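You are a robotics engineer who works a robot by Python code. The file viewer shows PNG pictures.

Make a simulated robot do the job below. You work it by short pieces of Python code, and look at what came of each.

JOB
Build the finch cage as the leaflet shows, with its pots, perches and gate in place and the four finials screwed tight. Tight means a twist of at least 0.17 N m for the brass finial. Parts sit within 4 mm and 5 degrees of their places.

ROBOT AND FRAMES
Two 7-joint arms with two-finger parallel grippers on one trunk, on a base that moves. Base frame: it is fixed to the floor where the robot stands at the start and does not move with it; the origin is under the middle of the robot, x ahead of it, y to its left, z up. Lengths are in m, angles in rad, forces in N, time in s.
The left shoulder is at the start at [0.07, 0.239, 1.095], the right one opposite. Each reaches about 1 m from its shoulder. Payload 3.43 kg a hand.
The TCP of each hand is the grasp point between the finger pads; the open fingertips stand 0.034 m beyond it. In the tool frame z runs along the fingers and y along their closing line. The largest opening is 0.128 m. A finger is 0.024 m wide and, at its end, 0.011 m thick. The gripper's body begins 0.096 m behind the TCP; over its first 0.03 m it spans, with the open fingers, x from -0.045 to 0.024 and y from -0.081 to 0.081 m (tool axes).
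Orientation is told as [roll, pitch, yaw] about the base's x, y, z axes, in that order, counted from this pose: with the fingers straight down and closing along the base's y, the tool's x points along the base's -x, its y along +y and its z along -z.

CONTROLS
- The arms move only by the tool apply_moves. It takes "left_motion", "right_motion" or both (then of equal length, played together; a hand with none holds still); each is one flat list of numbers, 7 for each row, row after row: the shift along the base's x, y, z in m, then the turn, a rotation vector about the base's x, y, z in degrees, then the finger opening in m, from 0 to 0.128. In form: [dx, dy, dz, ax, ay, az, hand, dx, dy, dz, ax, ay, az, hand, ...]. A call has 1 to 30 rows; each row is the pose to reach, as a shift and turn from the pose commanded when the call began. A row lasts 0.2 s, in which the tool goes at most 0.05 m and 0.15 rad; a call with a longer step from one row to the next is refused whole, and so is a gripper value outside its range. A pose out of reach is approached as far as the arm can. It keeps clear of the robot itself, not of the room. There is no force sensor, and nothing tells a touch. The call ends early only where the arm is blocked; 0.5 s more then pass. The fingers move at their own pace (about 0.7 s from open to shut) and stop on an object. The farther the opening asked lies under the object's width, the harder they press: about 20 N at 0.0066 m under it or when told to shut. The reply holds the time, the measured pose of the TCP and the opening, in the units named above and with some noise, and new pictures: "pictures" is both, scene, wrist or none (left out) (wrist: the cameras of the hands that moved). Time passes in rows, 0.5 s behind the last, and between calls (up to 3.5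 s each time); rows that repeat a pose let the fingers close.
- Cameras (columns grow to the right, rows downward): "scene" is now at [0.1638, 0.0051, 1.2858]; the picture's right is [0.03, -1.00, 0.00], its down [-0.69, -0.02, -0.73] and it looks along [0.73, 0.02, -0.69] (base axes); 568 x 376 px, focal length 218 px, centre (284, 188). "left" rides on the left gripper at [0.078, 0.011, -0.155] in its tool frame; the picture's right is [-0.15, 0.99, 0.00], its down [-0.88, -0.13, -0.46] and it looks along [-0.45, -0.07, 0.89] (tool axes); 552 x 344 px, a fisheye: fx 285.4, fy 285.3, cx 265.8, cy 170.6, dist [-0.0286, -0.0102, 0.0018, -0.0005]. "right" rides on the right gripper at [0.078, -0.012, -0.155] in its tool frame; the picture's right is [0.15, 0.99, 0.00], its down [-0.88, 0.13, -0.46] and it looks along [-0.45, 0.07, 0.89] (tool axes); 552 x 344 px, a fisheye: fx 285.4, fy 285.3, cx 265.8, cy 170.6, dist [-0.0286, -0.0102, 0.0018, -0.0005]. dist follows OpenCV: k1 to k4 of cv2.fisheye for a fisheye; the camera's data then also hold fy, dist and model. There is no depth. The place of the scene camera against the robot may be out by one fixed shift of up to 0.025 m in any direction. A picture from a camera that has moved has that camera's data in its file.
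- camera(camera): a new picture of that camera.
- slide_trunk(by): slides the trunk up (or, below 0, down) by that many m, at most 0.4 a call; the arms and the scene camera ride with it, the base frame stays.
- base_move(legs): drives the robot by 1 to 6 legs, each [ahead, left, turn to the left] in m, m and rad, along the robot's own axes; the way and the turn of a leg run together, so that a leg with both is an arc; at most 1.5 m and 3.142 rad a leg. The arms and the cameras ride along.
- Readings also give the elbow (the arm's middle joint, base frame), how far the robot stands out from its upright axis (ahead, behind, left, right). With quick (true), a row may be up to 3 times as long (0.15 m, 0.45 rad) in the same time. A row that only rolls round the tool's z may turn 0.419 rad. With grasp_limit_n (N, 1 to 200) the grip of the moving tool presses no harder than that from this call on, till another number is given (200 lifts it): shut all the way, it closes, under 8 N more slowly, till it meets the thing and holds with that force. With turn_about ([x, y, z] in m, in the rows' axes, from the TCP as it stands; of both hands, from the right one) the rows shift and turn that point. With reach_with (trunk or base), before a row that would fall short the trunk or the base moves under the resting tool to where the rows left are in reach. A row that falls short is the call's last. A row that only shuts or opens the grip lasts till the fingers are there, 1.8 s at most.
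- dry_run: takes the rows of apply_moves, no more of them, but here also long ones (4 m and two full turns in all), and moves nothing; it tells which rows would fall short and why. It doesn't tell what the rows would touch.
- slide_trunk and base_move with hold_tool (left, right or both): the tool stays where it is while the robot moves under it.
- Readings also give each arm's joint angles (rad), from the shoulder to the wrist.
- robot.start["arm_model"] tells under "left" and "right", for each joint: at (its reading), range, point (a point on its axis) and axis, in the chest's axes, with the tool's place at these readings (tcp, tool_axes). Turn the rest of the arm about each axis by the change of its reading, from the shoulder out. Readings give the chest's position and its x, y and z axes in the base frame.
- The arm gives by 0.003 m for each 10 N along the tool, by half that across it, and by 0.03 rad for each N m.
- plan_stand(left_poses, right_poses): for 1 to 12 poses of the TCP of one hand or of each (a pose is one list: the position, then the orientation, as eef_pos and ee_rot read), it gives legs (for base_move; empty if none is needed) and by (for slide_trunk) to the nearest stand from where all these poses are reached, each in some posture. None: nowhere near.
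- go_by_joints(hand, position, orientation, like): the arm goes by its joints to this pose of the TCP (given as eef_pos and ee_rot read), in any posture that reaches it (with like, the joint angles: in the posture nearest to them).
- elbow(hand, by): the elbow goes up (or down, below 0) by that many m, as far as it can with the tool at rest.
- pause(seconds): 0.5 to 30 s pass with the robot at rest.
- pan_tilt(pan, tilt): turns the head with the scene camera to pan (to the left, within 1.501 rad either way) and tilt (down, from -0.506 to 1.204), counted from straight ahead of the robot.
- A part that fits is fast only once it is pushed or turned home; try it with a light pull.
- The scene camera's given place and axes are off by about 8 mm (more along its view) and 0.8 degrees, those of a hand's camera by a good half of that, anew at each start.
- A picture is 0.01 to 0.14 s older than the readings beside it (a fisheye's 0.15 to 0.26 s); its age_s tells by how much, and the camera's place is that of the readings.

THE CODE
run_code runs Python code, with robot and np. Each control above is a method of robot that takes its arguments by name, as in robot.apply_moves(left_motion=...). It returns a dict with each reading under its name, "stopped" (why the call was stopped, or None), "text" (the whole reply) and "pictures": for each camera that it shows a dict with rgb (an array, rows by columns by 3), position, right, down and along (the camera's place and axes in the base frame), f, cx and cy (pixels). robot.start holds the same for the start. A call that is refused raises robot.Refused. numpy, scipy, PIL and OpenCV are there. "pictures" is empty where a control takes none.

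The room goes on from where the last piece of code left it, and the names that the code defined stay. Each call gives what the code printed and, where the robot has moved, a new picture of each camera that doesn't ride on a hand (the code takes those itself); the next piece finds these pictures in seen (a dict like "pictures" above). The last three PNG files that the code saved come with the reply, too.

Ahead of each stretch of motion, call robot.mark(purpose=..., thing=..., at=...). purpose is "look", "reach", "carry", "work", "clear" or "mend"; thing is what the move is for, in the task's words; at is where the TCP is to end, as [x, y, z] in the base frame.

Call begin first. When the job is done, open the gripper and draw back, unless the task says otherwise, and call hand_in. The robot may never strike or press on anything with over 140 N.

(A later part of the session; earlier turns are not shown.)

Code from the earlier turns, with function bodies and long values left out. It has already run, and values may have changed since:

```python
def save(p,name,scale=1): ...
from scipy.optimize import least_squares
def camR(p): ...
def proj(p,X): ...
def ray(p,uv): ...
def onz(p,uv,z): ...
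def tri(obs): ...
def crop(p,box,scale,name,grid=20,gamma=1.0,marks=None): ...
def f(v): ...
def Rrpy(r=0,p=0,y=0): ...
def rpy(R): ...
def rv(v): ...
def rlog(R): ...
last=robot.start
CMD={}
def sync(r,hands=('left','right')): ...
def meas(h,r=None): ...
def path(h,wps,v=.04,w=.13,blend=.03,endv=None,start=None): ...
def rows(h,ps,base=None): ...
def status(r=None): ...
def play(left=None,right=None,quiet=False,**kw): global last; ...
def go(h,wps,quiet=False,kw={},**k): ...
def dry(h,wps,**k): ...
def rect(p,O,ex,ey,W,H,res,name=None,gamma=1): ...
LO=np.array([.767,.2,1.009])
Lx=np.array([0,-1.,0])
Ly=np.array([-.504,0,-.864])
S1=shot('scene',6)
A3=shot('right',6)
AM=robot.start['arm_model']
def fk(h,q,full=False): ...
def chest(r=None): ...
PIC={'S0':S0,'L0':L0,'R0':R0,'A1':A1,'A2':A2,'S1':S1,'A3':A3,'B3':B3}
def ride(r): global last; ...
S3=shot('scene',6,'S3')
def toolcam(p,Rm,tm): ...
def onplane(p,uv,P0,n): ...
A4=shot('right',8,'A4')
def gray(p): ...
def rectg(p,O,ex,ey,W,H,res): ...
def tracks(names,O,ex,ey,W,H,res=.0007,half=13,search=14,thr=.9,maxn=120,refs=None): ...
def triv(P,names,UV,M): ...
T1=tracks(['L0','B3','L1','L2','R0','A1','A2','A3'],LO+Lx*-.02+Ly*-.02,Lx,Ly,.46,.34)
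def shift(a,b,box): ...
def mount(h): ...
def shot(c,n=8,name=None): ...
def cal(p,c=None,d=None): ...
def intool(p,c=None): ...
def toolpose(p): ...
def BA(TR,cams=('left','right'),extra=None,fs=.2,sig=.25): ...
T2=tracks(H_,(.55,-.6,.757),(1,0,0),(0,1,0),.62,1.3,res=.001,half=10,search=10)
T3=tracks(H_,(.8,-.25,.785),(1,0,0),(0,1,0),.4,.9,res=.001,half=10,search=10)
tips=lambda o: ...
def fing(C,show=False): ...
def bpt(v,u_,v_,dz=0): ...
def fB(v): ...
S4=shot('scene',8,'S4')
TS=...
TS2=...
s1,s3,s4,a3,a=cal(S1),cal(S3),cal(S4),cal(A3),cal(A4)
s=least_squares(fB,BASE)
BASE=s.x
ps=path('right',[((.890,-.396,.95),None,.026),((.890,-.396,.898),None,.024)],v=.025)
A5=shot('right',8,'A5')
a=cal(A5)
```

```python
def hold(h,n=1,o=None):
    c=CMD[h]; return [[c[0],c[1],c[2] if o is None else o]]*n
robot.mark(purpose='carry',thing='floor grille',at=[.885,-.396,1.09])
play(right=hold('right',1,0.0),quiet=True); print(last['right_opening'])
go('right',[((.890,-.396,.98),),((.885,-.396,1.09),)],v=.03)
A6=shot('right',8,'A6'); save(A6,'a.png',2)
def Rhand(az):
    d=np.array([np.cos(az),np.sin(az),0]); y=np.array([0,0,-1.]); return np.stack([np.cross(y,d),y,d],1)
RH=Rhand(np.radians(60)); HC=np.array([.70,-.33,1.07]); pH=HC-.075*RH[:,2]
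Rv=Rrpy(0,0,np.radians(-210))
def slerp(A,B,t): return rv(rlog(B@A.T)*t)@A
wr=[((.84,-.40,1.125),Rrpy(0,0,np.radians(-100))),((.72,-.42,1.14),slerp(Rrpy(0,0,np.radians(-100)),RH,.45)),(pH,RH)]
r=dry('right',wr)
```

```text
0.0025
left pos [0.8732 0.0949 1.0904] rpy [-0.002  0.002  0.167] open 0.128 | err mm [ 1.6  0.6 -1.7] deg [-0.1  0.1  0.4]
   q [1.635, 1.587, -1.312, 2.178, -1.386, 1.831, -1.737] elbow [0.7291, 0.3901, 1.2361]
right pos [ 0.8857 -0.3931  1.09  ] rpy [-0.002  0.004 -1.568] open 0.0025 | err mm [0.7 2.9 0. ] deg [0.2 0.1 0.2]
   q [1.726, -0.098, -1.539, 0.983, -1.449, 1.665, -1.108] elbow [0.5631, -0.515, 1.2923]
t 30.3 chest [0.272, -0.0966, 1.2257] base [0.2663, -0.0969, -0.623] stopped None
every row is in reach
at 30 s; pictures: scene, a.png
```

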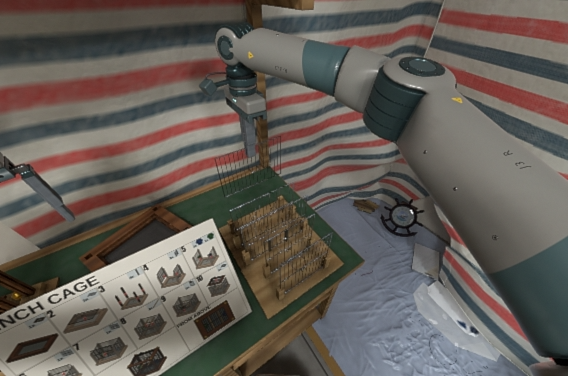

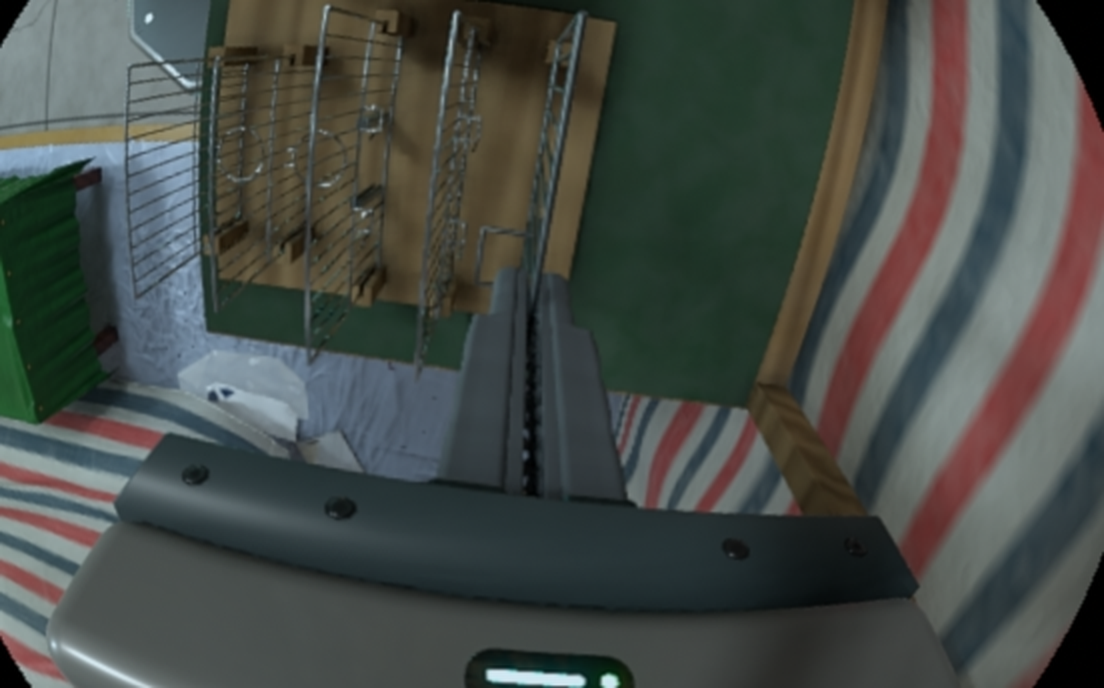

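```python
ps=path('right',wr,v=.035,w=.12,blend=.02)
G=np.array([[sx*.103,0,z] for sx in(-1,1) for z in (.003,.15)])
for p,R,o in ps:
    W=G@R.T+p; w=p-.236*R[:,2]; B=np.array([[x,y,-.1] for x in(-.045,.03) for y in(-.075,.075)])@R.T+p
    print(np.round(p,3),'low',np.round(W[W[:,2].argmin()],3),'wrist',np.round(w,3),'body',round(B[:,2].min(),3))
wl=[((.78,-.05,1.125),Rrpy(0,0,np.radians(60)),.08),((.70,-.33,1.17),Rrpy(0,0,np.radians(150)),.04)]
pl=path('left',wl,v=.035,w=.12); print(len(ps),len(pl))
r=dry('left',wl+[((.70,-.33,1.11),),((.85,-.15,1.11),Rrpy(0,0,np.radians(120))),((1.007,-.007,.95),Rrpy(0,0,np.radians(113.7))),((1.007,-.007,.79),)])
```

```text
[ 0.87  -0.397  1.102] low [ 0.864 -0.5    0.952] wrist [ 0.87  -0.397  1.338] body 1.202
[ 0.844 -0.4    1.121] low [ 0.827 -0.501  0.971] wrist [ 0.844 -0.4    1.357] body 1.221
[ 0.827 -0.402  1.127] low [ 0.797 -0.49   0.97 ] wrist [ 0.835 -0.42   1.362] body 1.219
[ 0.814 -0.404  1.128] low [ 0.771 -0.476  0.967] wrist [ 0.828 -0.443  1.361] body 1.212
[ 0.8   -0.407  1.13 ] low [ 0.746 -0.461  0.965] wrist [ 0.82  -0.466  1.358] body 1.204
[ 0.786 -0.409  1.132] low [ 0.722 -0.445  0.965] wrist [ 0.809 -0.489  1.353] body 1.196
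[ 0.772 -0.411  1.134] low [ 0.7   -0.428  0.967] wrist [ 0.797 -0.511  1.346] body 1.186
[ 0.758 -0.414  1.135] low [ 0.679 -0.411  0.971] wrist [ 0.783 -0.533  1.337] body 1.176
[ 0.744 -0.416  1.137] low [ 0.66  -0.394  0.977] wrist [ 0.767 -0.554  1.327] body 1.166
[ 0.73  -0.418  1.139] low [ 0.642 -0.376  0.985] wrist [ 0.749 -0.573  1.316] body 1.156
[ 0.719 -0.419  1.138] low [ 0.629 -0.358  0.992] wrist [ 0.733 -0.589  1.301] body 1.144
[ 0.713 -0.417  1.132] low [ 0.623 -0.337  0.996] wrist [ 0.719 -0.601  1.279] body 1.126
[ 0.708 -0.415  1.125] low [ 0.619 -0.317  1.   ] wrist [ 0.705 -0.611  1.257] body 1.108
[ 0.702 -0.412  1.119] low [ 0.617 -0.298  1.006] wrist [ 0.689 -0.618  1.234] body 1.091
[ 0.697 -0.41   1.112] low [ 0.617 -0.28   1.012] wrist [ 0.672 -0.623  1.21 ] body 1.075
[ 0.692 -0.408  1.105] low [ 0.618 -0.264  1.02 ] wrist [ 0.654 -0.626  1.187] body 1.059
[ 0.686 -0.405  1.099] low [ 0.621 -0.25   1.029] wrist [ 0.634 -0.626  1.163] body 1.045
[ 0.681 -0.403  1.092] low [ 0.625 -0.238  1.038] wrist [ 0.614 -0.624  1.141] body 1.031
[ 0.675 -0.401  1.086] low [ 0.631 -0.228  1.048] wrist [ 0.594 -0.62   1.118] body 1.019
[ 0.67  -0.398  1.079] low [ 0.638 -0.22   1.057] wrist [ 0.573 -0.613  1.097] body 1.008
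[ 0.664 -0.396  1.072] low [ 0.645 -0.215  1.067] wrist [ 0.552 -0.603  1.077] body 0.998
[ 0.662 -0.395  1.07 ] low [ 0.575 -0.341  1.07 ] wrist [ 0.544 -0.599  1.07 ] body 0.995
22 22
every row is in reach
at 30 s; pictures: scene
```

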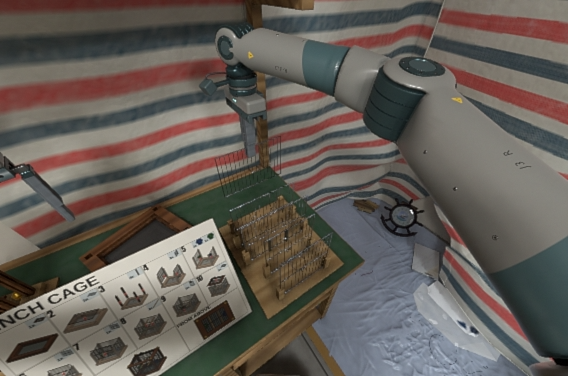

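```python
robot.mark(purpose='carry',thing='floor grille',at=[float(x) for x in pH])
play(left=hold('left',5)+pl,right=ps)
L5=shot('left',8,'L5'); A7=shot('right',8,'A7'); save(L5,'a.png',2.5); save(A7,'b.png',2)
```

```text
STOPPED stopped in row 27 (left hand): the arm was blocked; the commanded pose is now the measured one
time: 36.8
left_eef_pos: [0.7042, -0.312, 1.1626]
left_ee_rot: [-0.006, -0.036, 2.585]
left_opening: 0.0406
left_joint angles: [1.925, 0.475, -1.497, 1.974, -1.155, 1.67, 1.599]
left_elbow: [0.8582, -0.0257, 1.359]
right_eef_pos: [0.6616, -0.3969, 1.0707]
right_ee_rot: [-1.566, 0.002, 2.613]
right_opening: 0.0025
right_joint angles: [0.948, 0.826, -1.159, 2.018, -0.564, 0.593, 0.194]
right_elbow: [0.2202, -0.7214, 1.046]
left joints allow a turn about the tool's z of: [4.712, -2.094]
right joints allow a turn about the tool's z of: [4.189, -3.84]
trunk travel left (down, up): [-0.699, 0.241]
robot x, y, heading: [0.2665, -0.0974, -0.625]
stands out: [0.613, 0.299, 0.481, 0.608]
chest position: [0.272, -0.0928, 1.2192]
chest axes: [[0.8112, -0.5848, -0.0033], [0.5848, 0.8112, -0.0059], [0.0061, 0.0029, 1.0]]
head pan, tilt: [0.035, 0.752]
stopped in row 27 (left hand): the arm was blocked; the commanded pose is now the measured one
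left pos [ 0.7042 -0.312   1.1626] rpy [-0.006 -0.036  2.585] open 0.0406 | err mm [ 4.2 18.  -7.4] deg [ 1.4  1.6 -1.9]
   q [1.925, 0.475, -1.497, 1.974, -1.155, 1.67, 1.599] elbow [0.8582, -0.0257, 1.359]
right pos [ 0.6616 -0.3969  1.0707] rpy [-1.566  0.002  2.613] open 0.0025 | err mm [-0.9 -1.9  0.7] deg [-0.3  0.  -0.3]
   q [0.948, 0.826, -1.159, 2.018, -0.564, 0.593, 0.194] elbow [0.2202, -0.7214, 1.046]
t 36.8 chest [0.272, -0.0928, 1.2192] base [0.2665, -0.0974, -0.625] stopped stopped in row 27 (left hand): the arm was blocked; the commanded pose is now the measured one
at 37 s; pictures: scene, a.png, b.png
```

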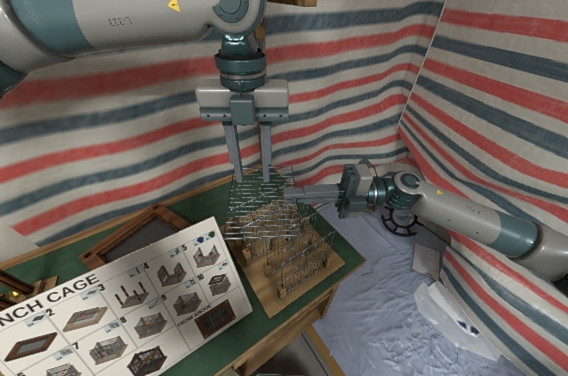

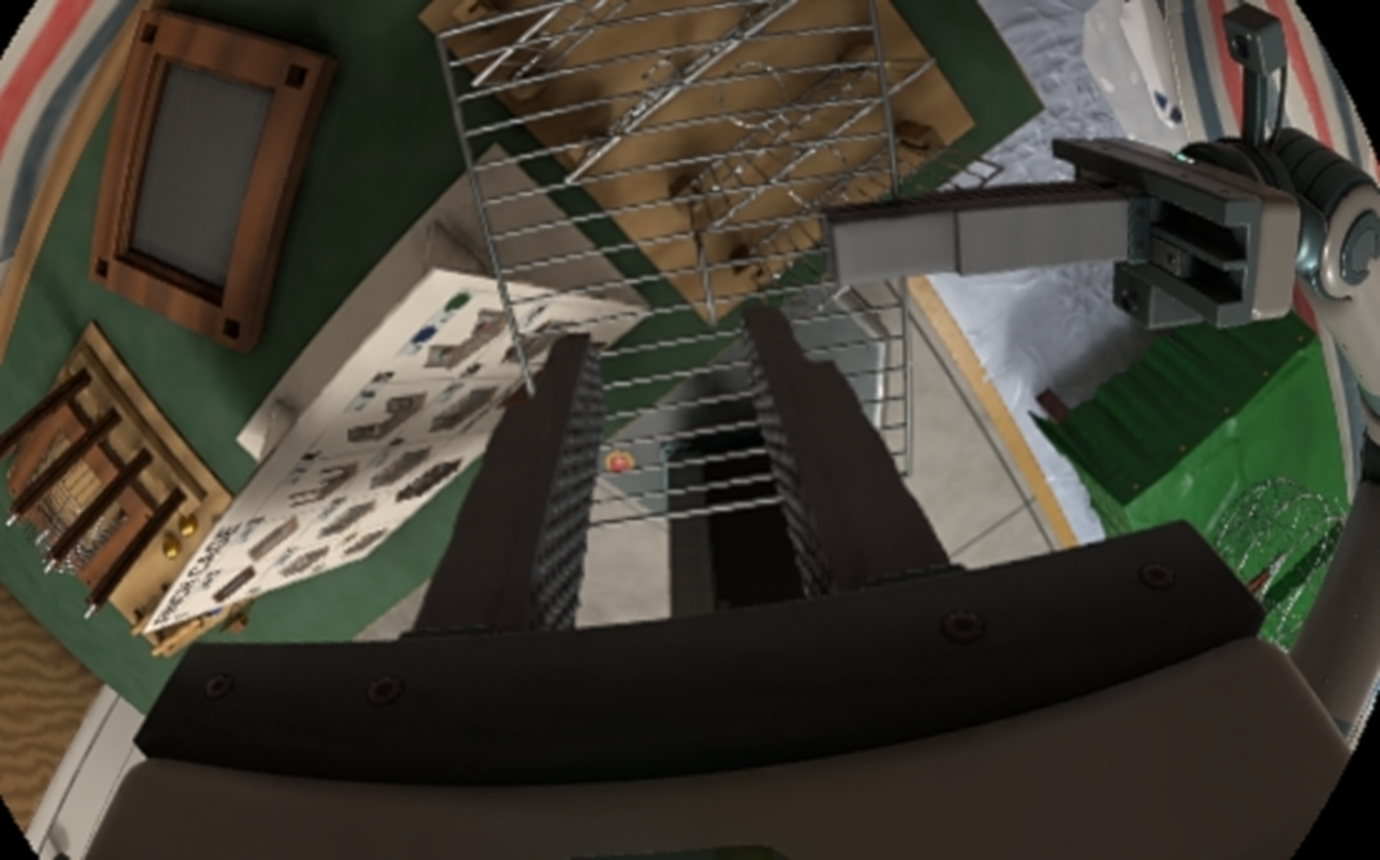

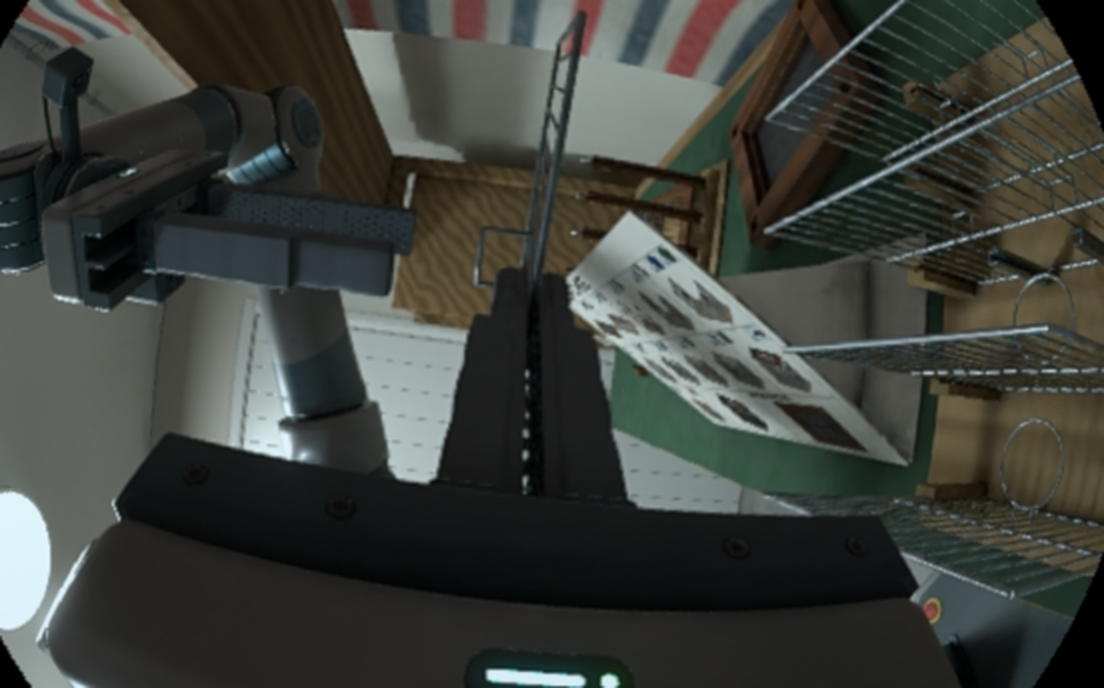

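```python
sync(last); CMD['left'][2]=.04; CMD['right'][2]=0.0
robot.mark(purpose='mend',thing='floor grille',at=[float(x) for x in CMD['left'][0]])
last=robot.elbow(hand='left',by=-.12); status(); print(last['text'].split('\n')[-1])
```

```text
left pos [ 0.701  -0.3141  1.1633] rpy [-0.012 -0.033  2.587] open 0.0406 | err mm [-3.2 -2.1  0.7] deg [ 0.2 -0.3  0.1]
   q [1.632, 0.405, -1.108, 1.981, -1.276, 1.995, 1.726] elbow [0.8724, -0.0639, 1.257]
right pos [ 0.6608 -0.3974  1.0709] rpy [-1.569  0.     2.614] open 0.0025 | err mm [-0.8 -0.5  0.2] deg [0.2 0.  0.1]
   q [0.956, 0.822, -1.166, 2.023, -0.572, 0.583, 0.202] elbow [0.2264, -0.7245, 1.0479]
t 38.2 chest [0.2684, -0.0999, 1.218] base [0.2664, -0.0968, -0.623] stopped None
head pan, tilt: [0.035, 0.752]
at 38 s; pictures: scene
```

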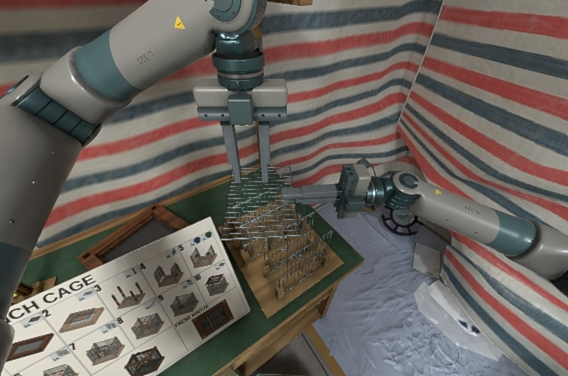

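```python
def simik(h,q,ps,r=None,W=None):
    c,C=chest(r); q=np.array(q,float); out=[]; lim=np.array(AM[h]['range'])
    off=np.array([-.003,-.001,.0037])
    W=np.ones(7) if W is None else np.array(W)
    for p,R,o in ps:
        for it in range(30):
            t,T,P,A=fk(h,q,True)
            e=np.r_[C.T@(p+off-c)-t,rlog(C.T@R@T.T)]
            if np.abs(e).max()<2e-5: break
            n=max(np.linalg.norm(e[:3])/.01,np.linalg.norm(e[3:])/.04,1); e=e/n
            J=np.r_[np.cross(A,t-P).T,A.T]; w=W.copy()
            for k in range(2):
                dq=(J*w).T@np.linalg.solve((J*w)@J.T+1e-7*np.eye(6),e)
                bad=((q+dq<lim[:,0]+.01)&(dq<0))|((q+dq>lim[:,1]-.01)&(dq>0))
                if not bad.any(): break
                w[bad]=1e-6
            q=q+dq
        t,T,P,A=fk(h,q,True); out.append((q.copy(),c+P@C.T,np.linalg.norm(C.T@(p+off-c)-t)))
    return out
o=simik('left',[1.635,1.587,-1.312,2.178,-1.386,1.831,-1.737],pl); print(o[-1][0],o[-1][1][3])
o=simik('right',[1.726,-0.098,-1.539,0.983,-1.449,1.665,-1.108],ps); print(o[-1][0],o[-1][1][3])
L6=shot('left',8,'L6'); A8=shot('right',8,'A8')
crop(L6,(160,0,400,230),6,'a.png',gamma=.7,grid=10); crop(A8,(170,0,320,170),7,'b.png',gamma=.7,grid=10)
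```

```text
[ 1.968   0.4502 -1.5293  1.9422 -1.1588  1.6353  1.6128] [ 0.8513 -0.0321  1.3749]
[ 0.9658  0.8148 -1.1721  2.0126 -0.5625  0.5869  0.2037] [ 0.2283 -0.7254  1.0484]
at 38 s; pictures: a.png, b.png
```

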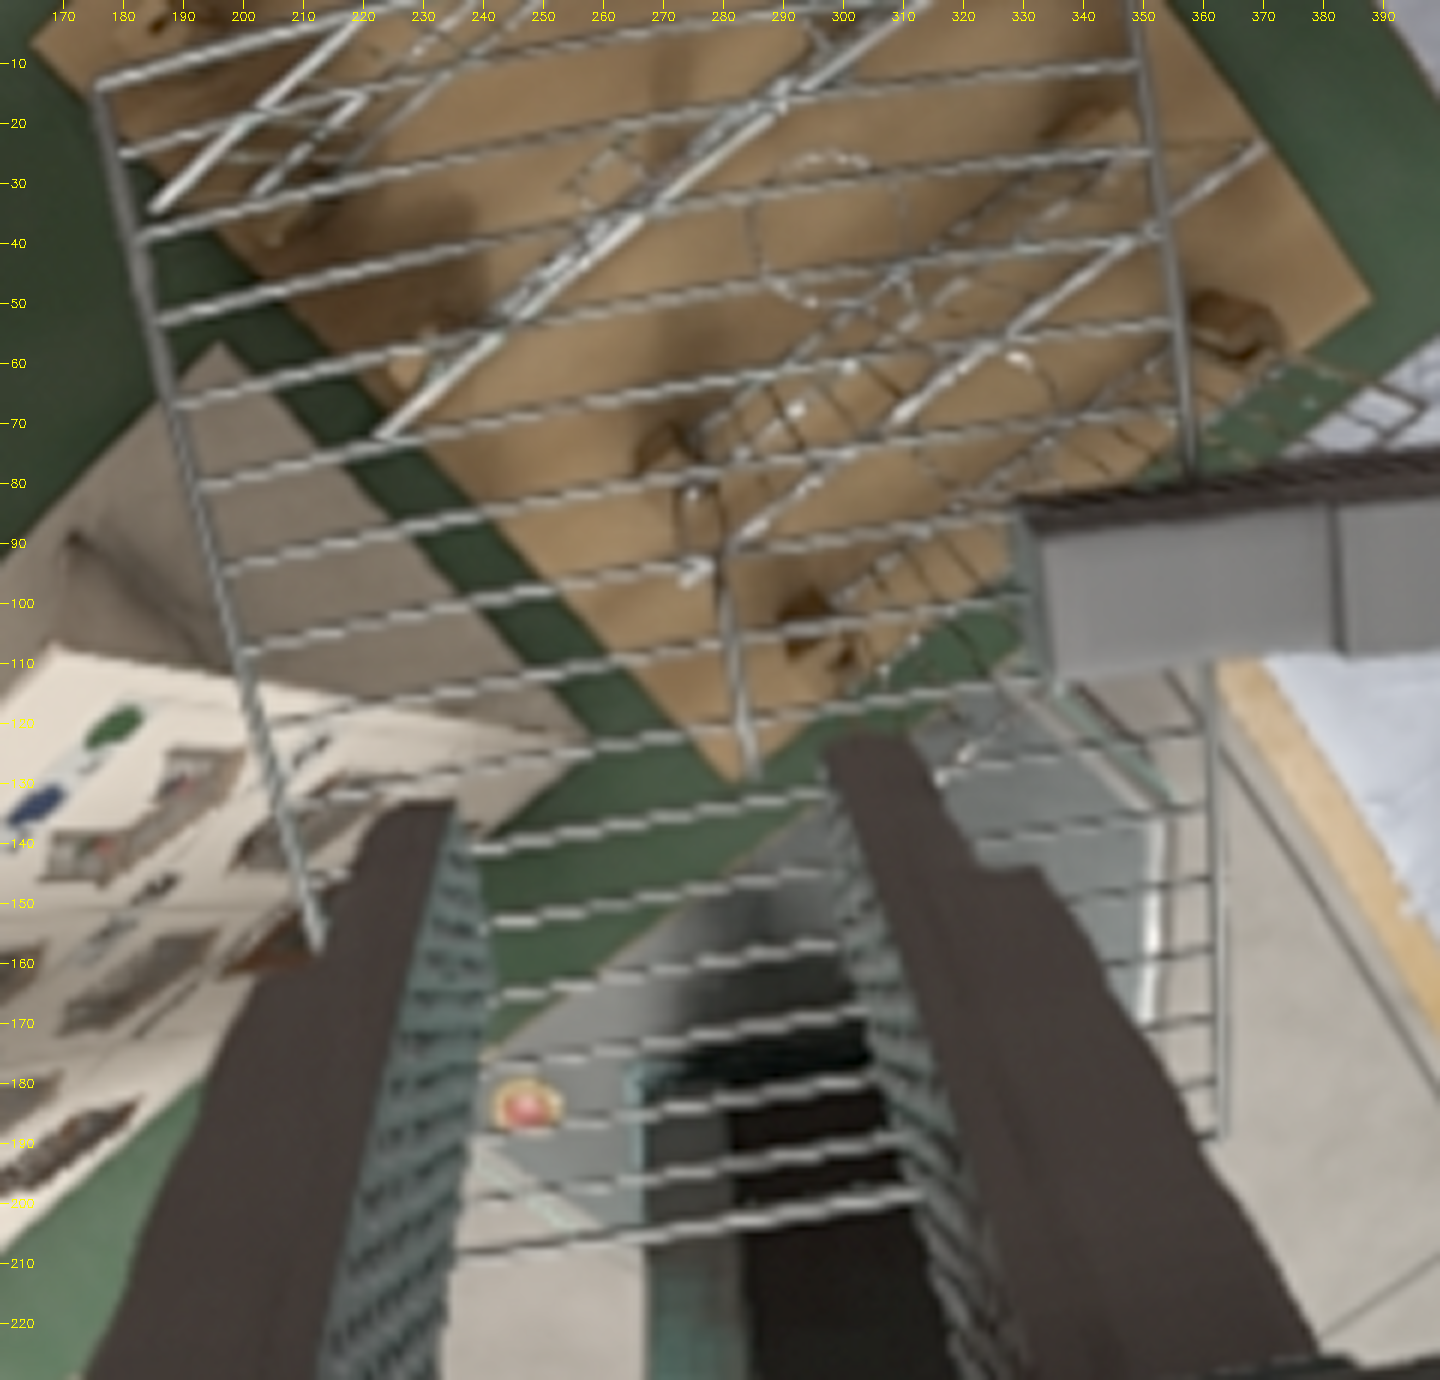

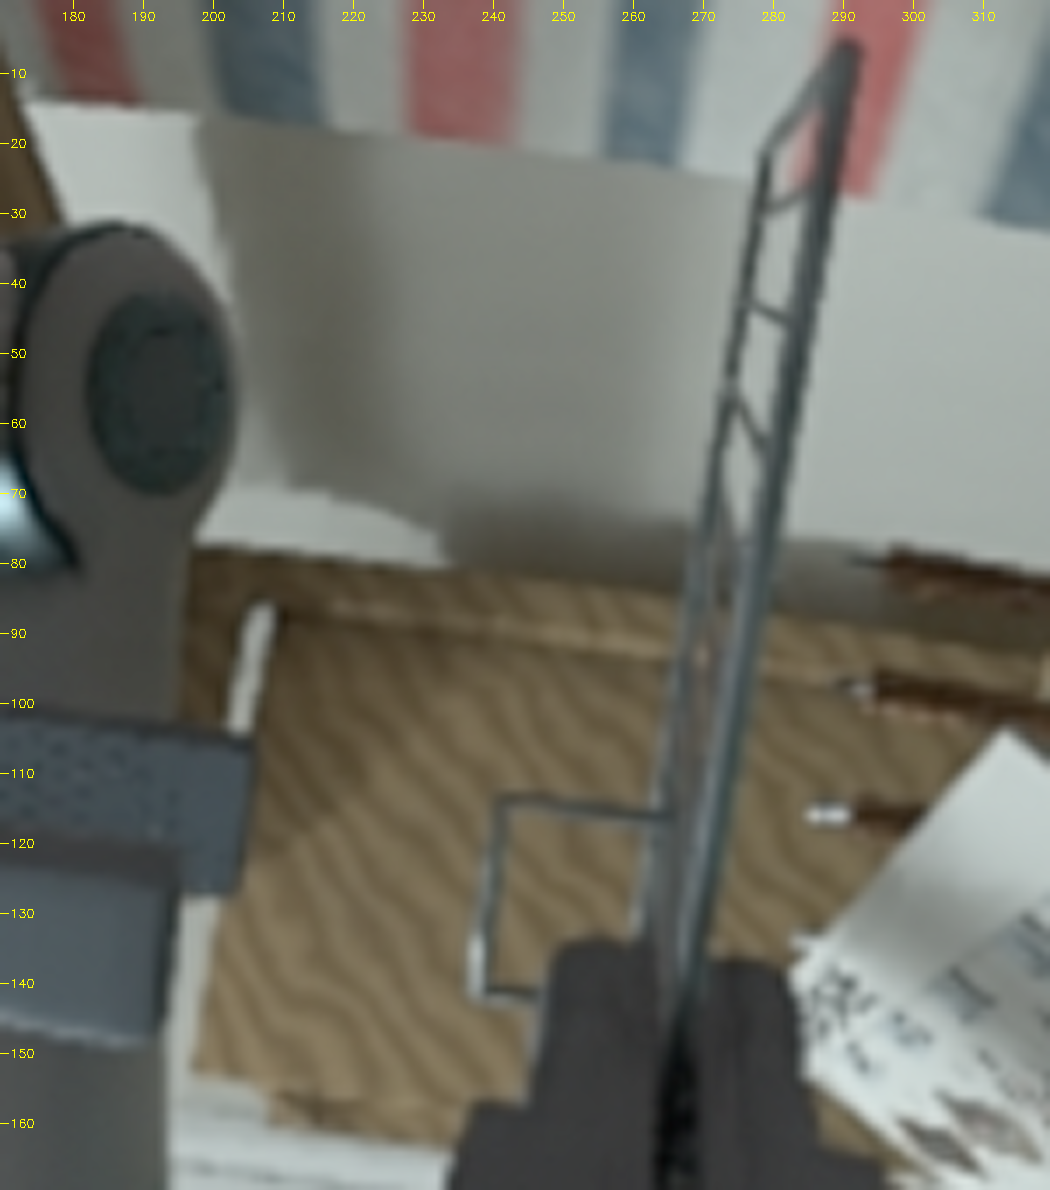

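```python
l,a=cal(L6),cal(A8)
h1=tri([(l,(279.5,95)),(a,(241.5,113.5))]);h2=tri([(l,(284.8,128)),(a,(238.3,141))]);h3=tri([(l,(278.3,79)),(a,(265,116))]);print(h1,h2,h3)
c1=tri([(l,(176,14)),(a,(279,21))]);print(c1)
zg=h3[0][2]
print(onz(l,[(176,14),(212.5,157),(348.5,5),(363,188.5)],zg))
print(toolpose(A8),toolpose(L6))
def check(h,ps,q=None,verbose=False):
    o=simik(h,q if q is not None else last[h+'_joint angles'],ps); lim=np.array(AM[h]['range'])
    Q=np.array([x[0] for x in o]);P=np.array([x[1] for x in o])
    def shelf(pt,r): return np.hypot(np.maximum(.88-pt[...,0],0),np.maximum(1.42-pt[...,2],0))-r
    def leaf(pt,r): return np.sqrt((pt[...,0]-.767)**2+np.maximum(np.abs(pt[...,1]+.012)-.21,0)**2+np.maximum(pt[...,2]-1.005,0)**2)-r
    t=np.linspace(0,1,8)[:,None,None]
    fore=P[:,3]*(1-t)+P[:,5]*t; upp=P[:,1]*(1-t)+P[:,3]*t; rf=.072-.027*t[...,0]
    mar=np.minimum(Q-lim[:,0],lim[:,1]-Q).min(0)
    print(f'check {h}: rows {len(ps)} shelf gap elbow {shelf(P[:,3],.075).min():.3f} fore {shelf(fore,rf).min():.3f} leaflet gap {min(leaf(fore,rf).min(),leaf(upp,.07).min()):.3f} elbow z {P[:,3,2].min():.3f}..{P[:,3,2].max():.3f} miss {max(x[2] for x in o):.4f} joint margin',np.round(mar,2),'end q',np.round(Q[-1],2),'elbow',np.round(P[-1,3],3))
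    return o
```

```text
(array([ 0.7107, -0.3354,  1.092 ]), [array([0.6, 1.2]), array([ 0.5, -1.2])]) (array([ 0.6872, -0.3211,  1.0919]), [array([-0.1, -0.1]), array([-0.1,  0.1])]) (array([ 0.7141, -0.3404,  1.071 ]), [array([2.4, 5.1]), array([ 1.9, -5.4])])
(array([ 0.8228, -0.3162,  1.0711]), [array([-0.1, -0.7]), array([-0. ,  0.6])])
[[ 0.8222 -0.3159  1.071 ]
 [ 0.7024 -0.2463  1.071 ]
 [ 0.7336 -0.4315  1.071 ]
 [ 0.5743 -0.3397  1.071 ]]
(array([ 0.6601, -0.3967,  1.0703]), array([[ 0.8649,  0.0019,  0.502 ],
       [-0.502 , -0.0016,  0.8649],
       [ 0.0025, -1.    , -0.0004]])) (array([ 0.6994, -0.3132,  1.1642]), array([[ 0.8489, -0.528 , -0.0243],
       [-0.5275, -0.8492,  0.0249],
       [-0.0338, -0.0083, -0.9994]]))
at 38 s; pictures: none, as the robot has not moved
```

```python
YG=np.radians(149.85)
ps=path('left',[((.699,-.3283,1.14),Rrpy(0,0,YG),.024),((.699,-.3283,1.111),None,.02)],v=.015,w=.03,blend=.01); check('left',ps)
robot.mark(purpose='reach',thing='floor grille',at=[.699,-.3283,1.111])
play(left=ps)
L7=shot('left',8,'L7'); A9=shot('right',8,'A9')
crop(L7,(200,60,360,220),7,'a.png',gamma=.7,grid=10,marks=proj(intool(L7),np.r_[tips(0.0),tips(0.)-[0,0,.015]])); crop(A9,(170,60,320,170),7,'b.png',gamma=.7,grid=10)
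print(toolpose(L7))
```

```text
check left: rows 5 shelf gap elbow 0.092 fore 0.072 leaflet gap 0.149 elbow z 1.225..1.253 miss 0.0000 joint margin [1.35 0.79 1.4  0.5  1.46 0.02 1.26] end q [ 1.55  0.4  -1.16  2.02 -1.4   1.94  1.74] elbow [ 0.872 -0.069  1.225]
left pos [ 0.6961 -0.3301  1.1135] rpy [-0.002  0.005  2.616] open 0.0203 | err mm [-2.9 -1.8  2.5] deg [-0.  -0.3  0. ]
   q [1.719, 0.44, -1.365, 2.028, -1.339, 1.752, 1.719] elbow [0.8728, -0.0497, 1.2821]
right pos [ 0.6609 -0.3977  1.0714] rpy [-1.569  0.     2.614] open 0.0025 | err mm [-0.7 -0.8  0.7] deg [0.2 0.  0.1]
   q [0.958, 0.822, -1.168, 2.023, -0.572, 0.583, 0.204] elbow [0.2262, -0.7246, 1.0487]
t 41.2 chest [0.2683, -0.1001, 1.2176] base [0.2664, -0.0969, -0.623] stopped None
(array([ 0.6961, -0.33  ,  1.1126]), array([[ 0.8653, -0.5012,  0.0037],
       [-0.5012, -0.8653, -0.0014],
       [ 0.0039, -0.0007, -1.    ]]))
at 41 s; pictures: scene, a.png, b.png
```

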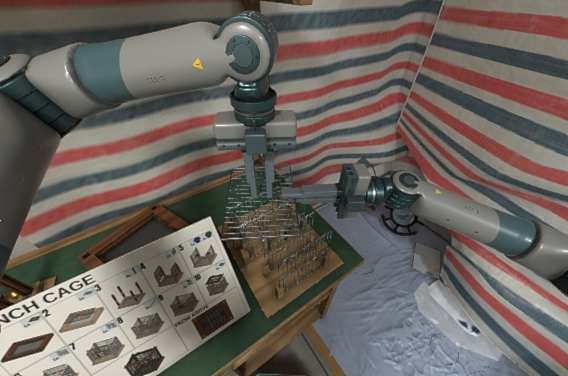

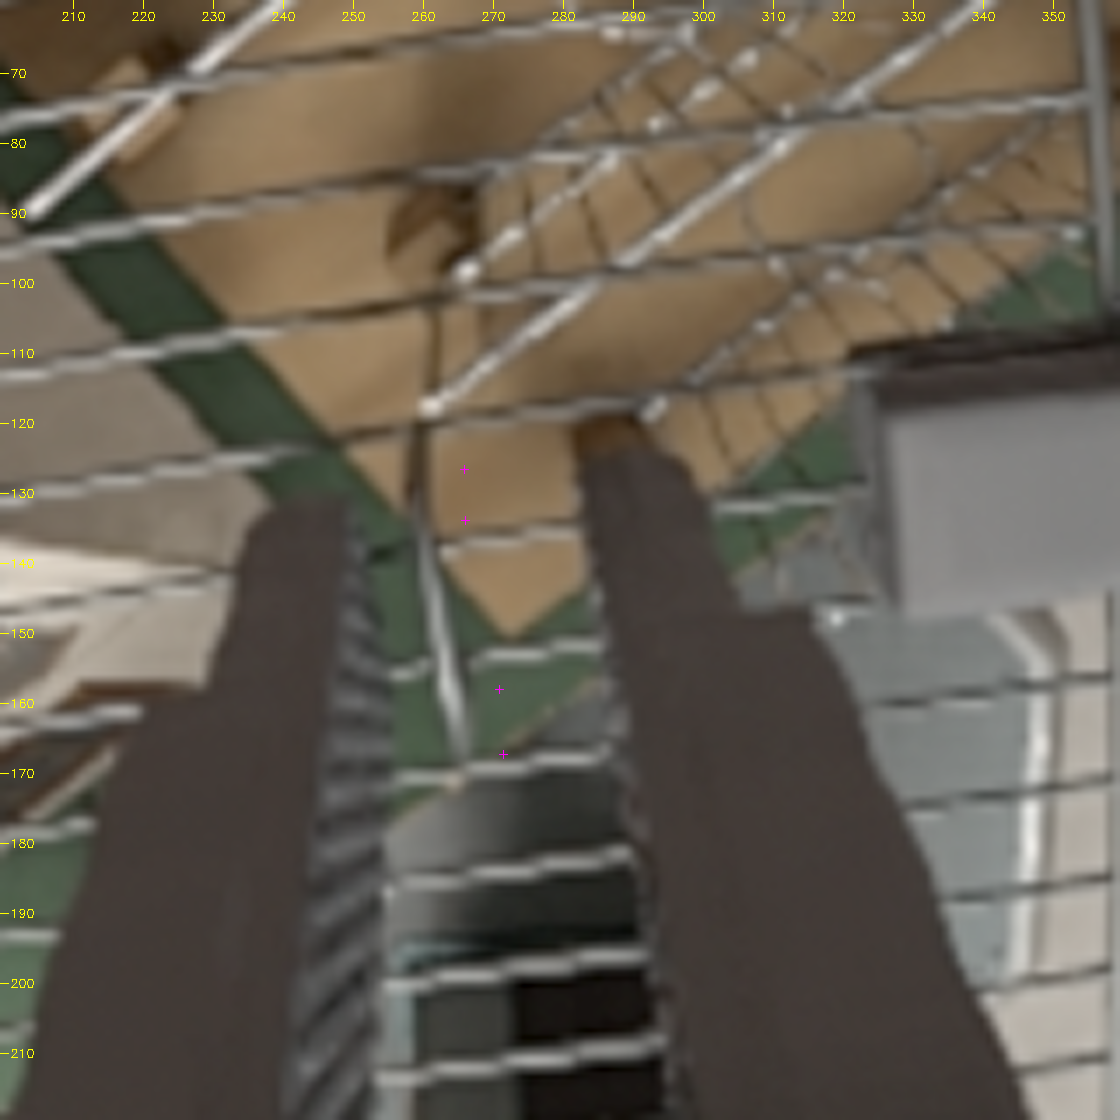

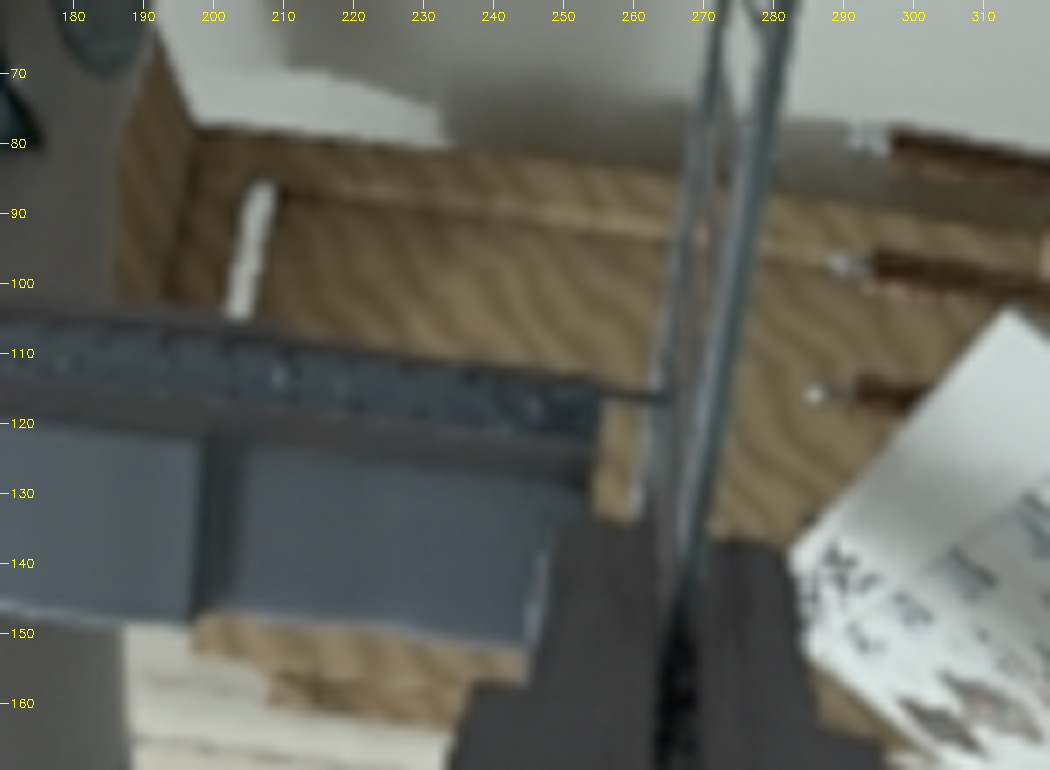

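```python
def rest(h='left',name=None,n=8):
    p=shot(h,n,name); P,R=toolpose(p)
    print('rest',h,P,'err mm',np.round((P-CMD[h][0])*1000,1),'deg',np.round(np.degrees(rlog(R@CMD[h][1].T)),2)); return p
L7b=rest('left','L7b'); print(np.abs(L7b['f32']-L7['f32']).mean(), shift(L7,L7b,(300,10,400,100)))
```

```text
rest left [ 0.6961 -0.33    1.1126] err mm [-2.9 -1.7  1.6] deg [-0.08 -0.21  0.07]
0.9557279 [0.0013 0.0003]
at 41 s; pictures: none, as the robot has not moved
```

```python
CMD['left'][0]=CMD['left'][0]+[-.003,-.0019,.0012]
robot.mark(purpose='reach',thing='floor grille',at=[.699,-.328,1.111])
t=np.array([.6985,-.3277,1.111])
play(left=[[t,CMD['left'][1],.016],[t,CMD['left'][1],0.]]+[[t,CMD['left'][1],0.]]*2,quiet=True)
print(last['left_opening'],last['right_opening'],last['stopped'])
L8=rest('left','L8'); A10=shot('right',8,'A10')
crop(L8,(200,60,360,220),6,'a.png',gamma=.7,grid=10); crop(A10,(170,60,320,170),6,'b.png',gamma=.7,grid=10)
```

```text
0.0023 0.0025 None
rest left [ 0.6975 -0.3279  1.1115] err mm [-1.  -0.2  0.5] deg [-0.14 -0.2   0.  ]
at 42 s; pictures: scene, a.png, b.png
```

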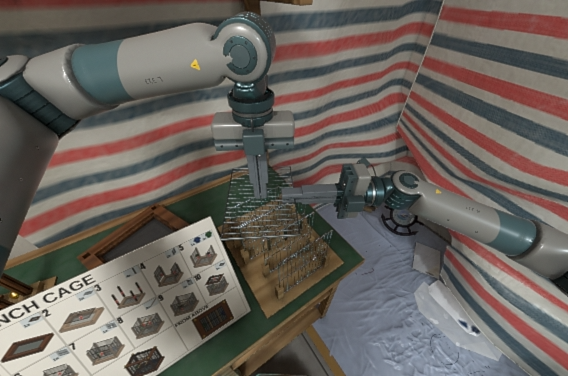

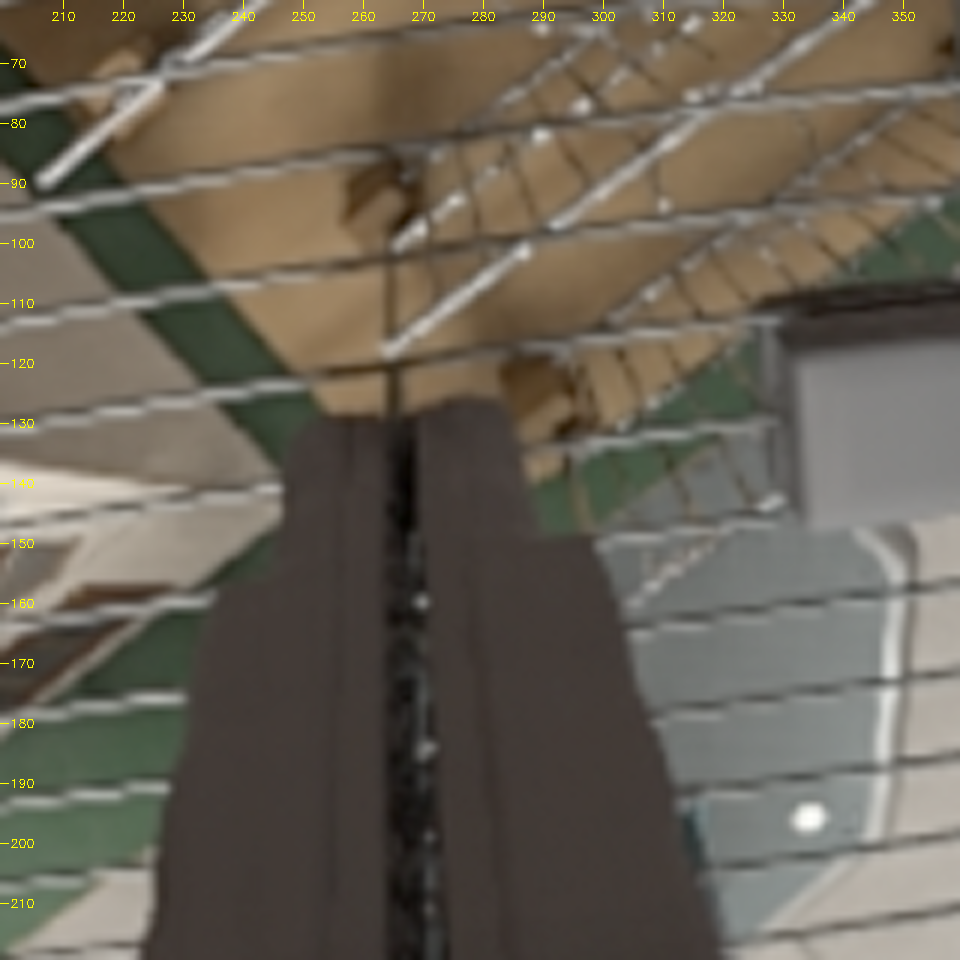

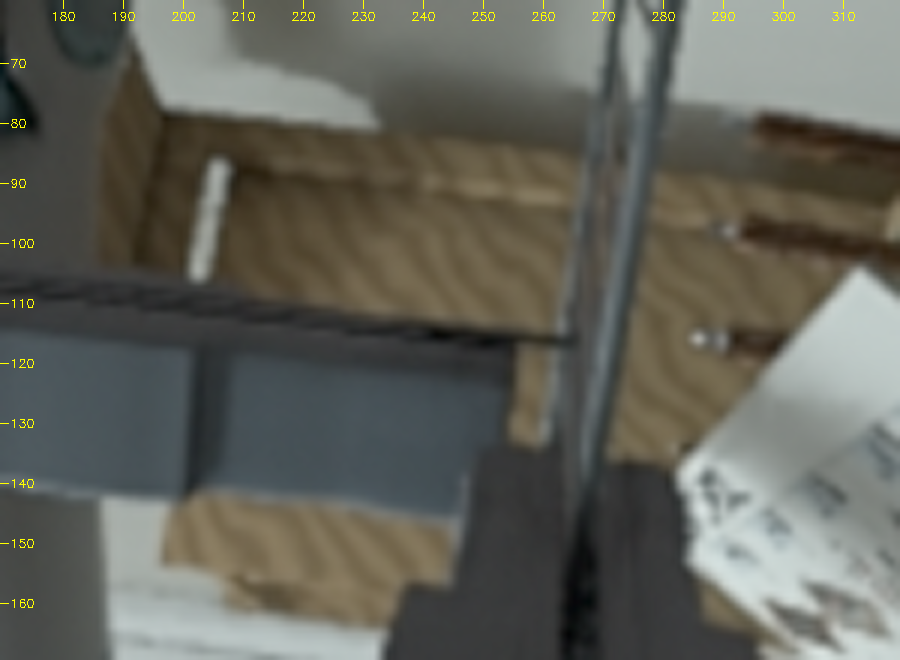

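```python
d=RH[:,2]; p=CMD['right'][0]
pr=[[p,RH,.02],[p,RH,.03]]+path('right',[(p-.08*d,RH,.04),((.43,-.62,1.05),Rhand(np.radians(40)),.06)],start=[p,RH,.03])
check('right',pr)
YB=BASE[2]
pl=path('left',[((.83,-.19,1.10),Rrpy(0,0,np.radians(135))),((.97,-.04,1.07),Rrpy(0,0,YB+np.pi/2+.05)),((1.006,-.008,1.0),Rrpy(0,0,YB+np.pi/2)),((BASE[0],BASE[1],.835),)],v=.035)
o=check('left',pl)
G=np.array([[sx*.103,sy*.073,.041] for sx in(-1,1) for sy in (-1,1)])
for p_,R,_ in pl:
    W=G@R.T+p_; print(np.round(p_,3),np.round(W[:,0].min(),3),np.round(W[0,2],3))
```

```text
check right: rows 12 shelf gap elbow 0.677 fore 0.439 leaflet gap 0.403 elbow z 1.048..1.205 miss 0.0000 joint margin [1.51 0.99 1.4  0.47 2.3  1.08 2.43] end q [ 0.36  1.58 -0.85  2.01  0.15  0.93 -0.57] elbow [-0.047 -0.698  1.205]
check left: rows 20 shelf gap elbow 0.066 fore 0.045 leaflet gap 0.094 elbow z 1.155..1.279 miss 0.0000 joint margin [1.26 0.89 1.1  0.44 1.13 0.18 1.35] end q [ 1.2   1.2  -1.47  1.67 -1.73  1.34 -0.06] elbow [0.828 0.269 1.155]
[ 0.712 -0.314  1.11 ] 0.586 1.069
[ 0.735 -0.289  1.108] 0.609 1.067
[ 0.759 -0.265  1.106] 0.633 1.065
[ 0.782 -0.24   1.104] 0.657 1.063
[ 0.806 -0.215  1.102] 0.681 1.061
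[ 0.83  -0.19   1.099] 0.705 1.058
[ 0.853 -0.165  1.095] 0.73 1.054
[ 0.876 -0.141  1.09 ] 0.755 1.049
[ 0.899 -0.116  1.085] 0.78 1.044
[ 0.922 -0.091  1.08 ] 0.805 1.039
[ 0.945 -0.066  1.075] 0.831 1.034
[ 0.967 -0.044  1.065] 0.855 1.024
[ 0.984 -0.028  1.043] 0.873 1.002
[ 0.997 -0.016  1.015] 0.889 0.974
[ 1.005 -0.009  0.984] 0.897 0.943
[ 1.006 -0.008  0.95 ] 0.898 0.909
[ 1.007 -0.008  0.916] 0.898 0.875
[ 1.007 -0.007  0.881] 0.899 0.84
[ 1.007 -0.007  0.847] 0.899 0.806
[ 1.007 -0.007  0.835] 0.899 0.794
at 42 s; pictures: none, as the robot has not moved
```

```python
robot.mark(purpose='carry',thing='floor grille',at=[float(BASE[0]),float(BASE[1]),.835])
pr=[pr[0]]+pr[1:2]+pr[1:]
play(left=hold('left',7)+pl,right=pr)
L9=rest('left','L9'); save(L9,'a.png',2.6)
```

```text
left pos [ 1.0078 -0.0042  0.8359] rpy [-0.001  0.004  1.983] open 0.0022 | err mm [0.4 3.  0.9] deg [-0.2 -0.1 -0.1]
   q [1.229, 1.213, -1.506, 1.681, -1.724, 1.321, -0.054] elbow [0.8279, 0.2742, 1.1603]
right pos [ 0.4301 -0.6175  1.0487] rpy [-1.568 -0.003  2.268] open 0.0593 | err mm [ 0.1  2.5 -1.3] deg [ 0.   0.2 -0.1]
   q [0.293, 1.578, -0.799, 2.011, 0.159, 0.922, -0.588] elbow [-0.0473, -0.6978, 1.2065]
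t 48.9 chest [0.2679, -0.099, 1.2181] base [0.2664, -0.0969, -0.623] stopped None
rest left [ 1.0055 -0.0052  0.837 ] err mm [-1.9  1.9  2. ] deg [-0.33 -0.16 -0.07]
at 49 s; pictures: scene, a.png
```

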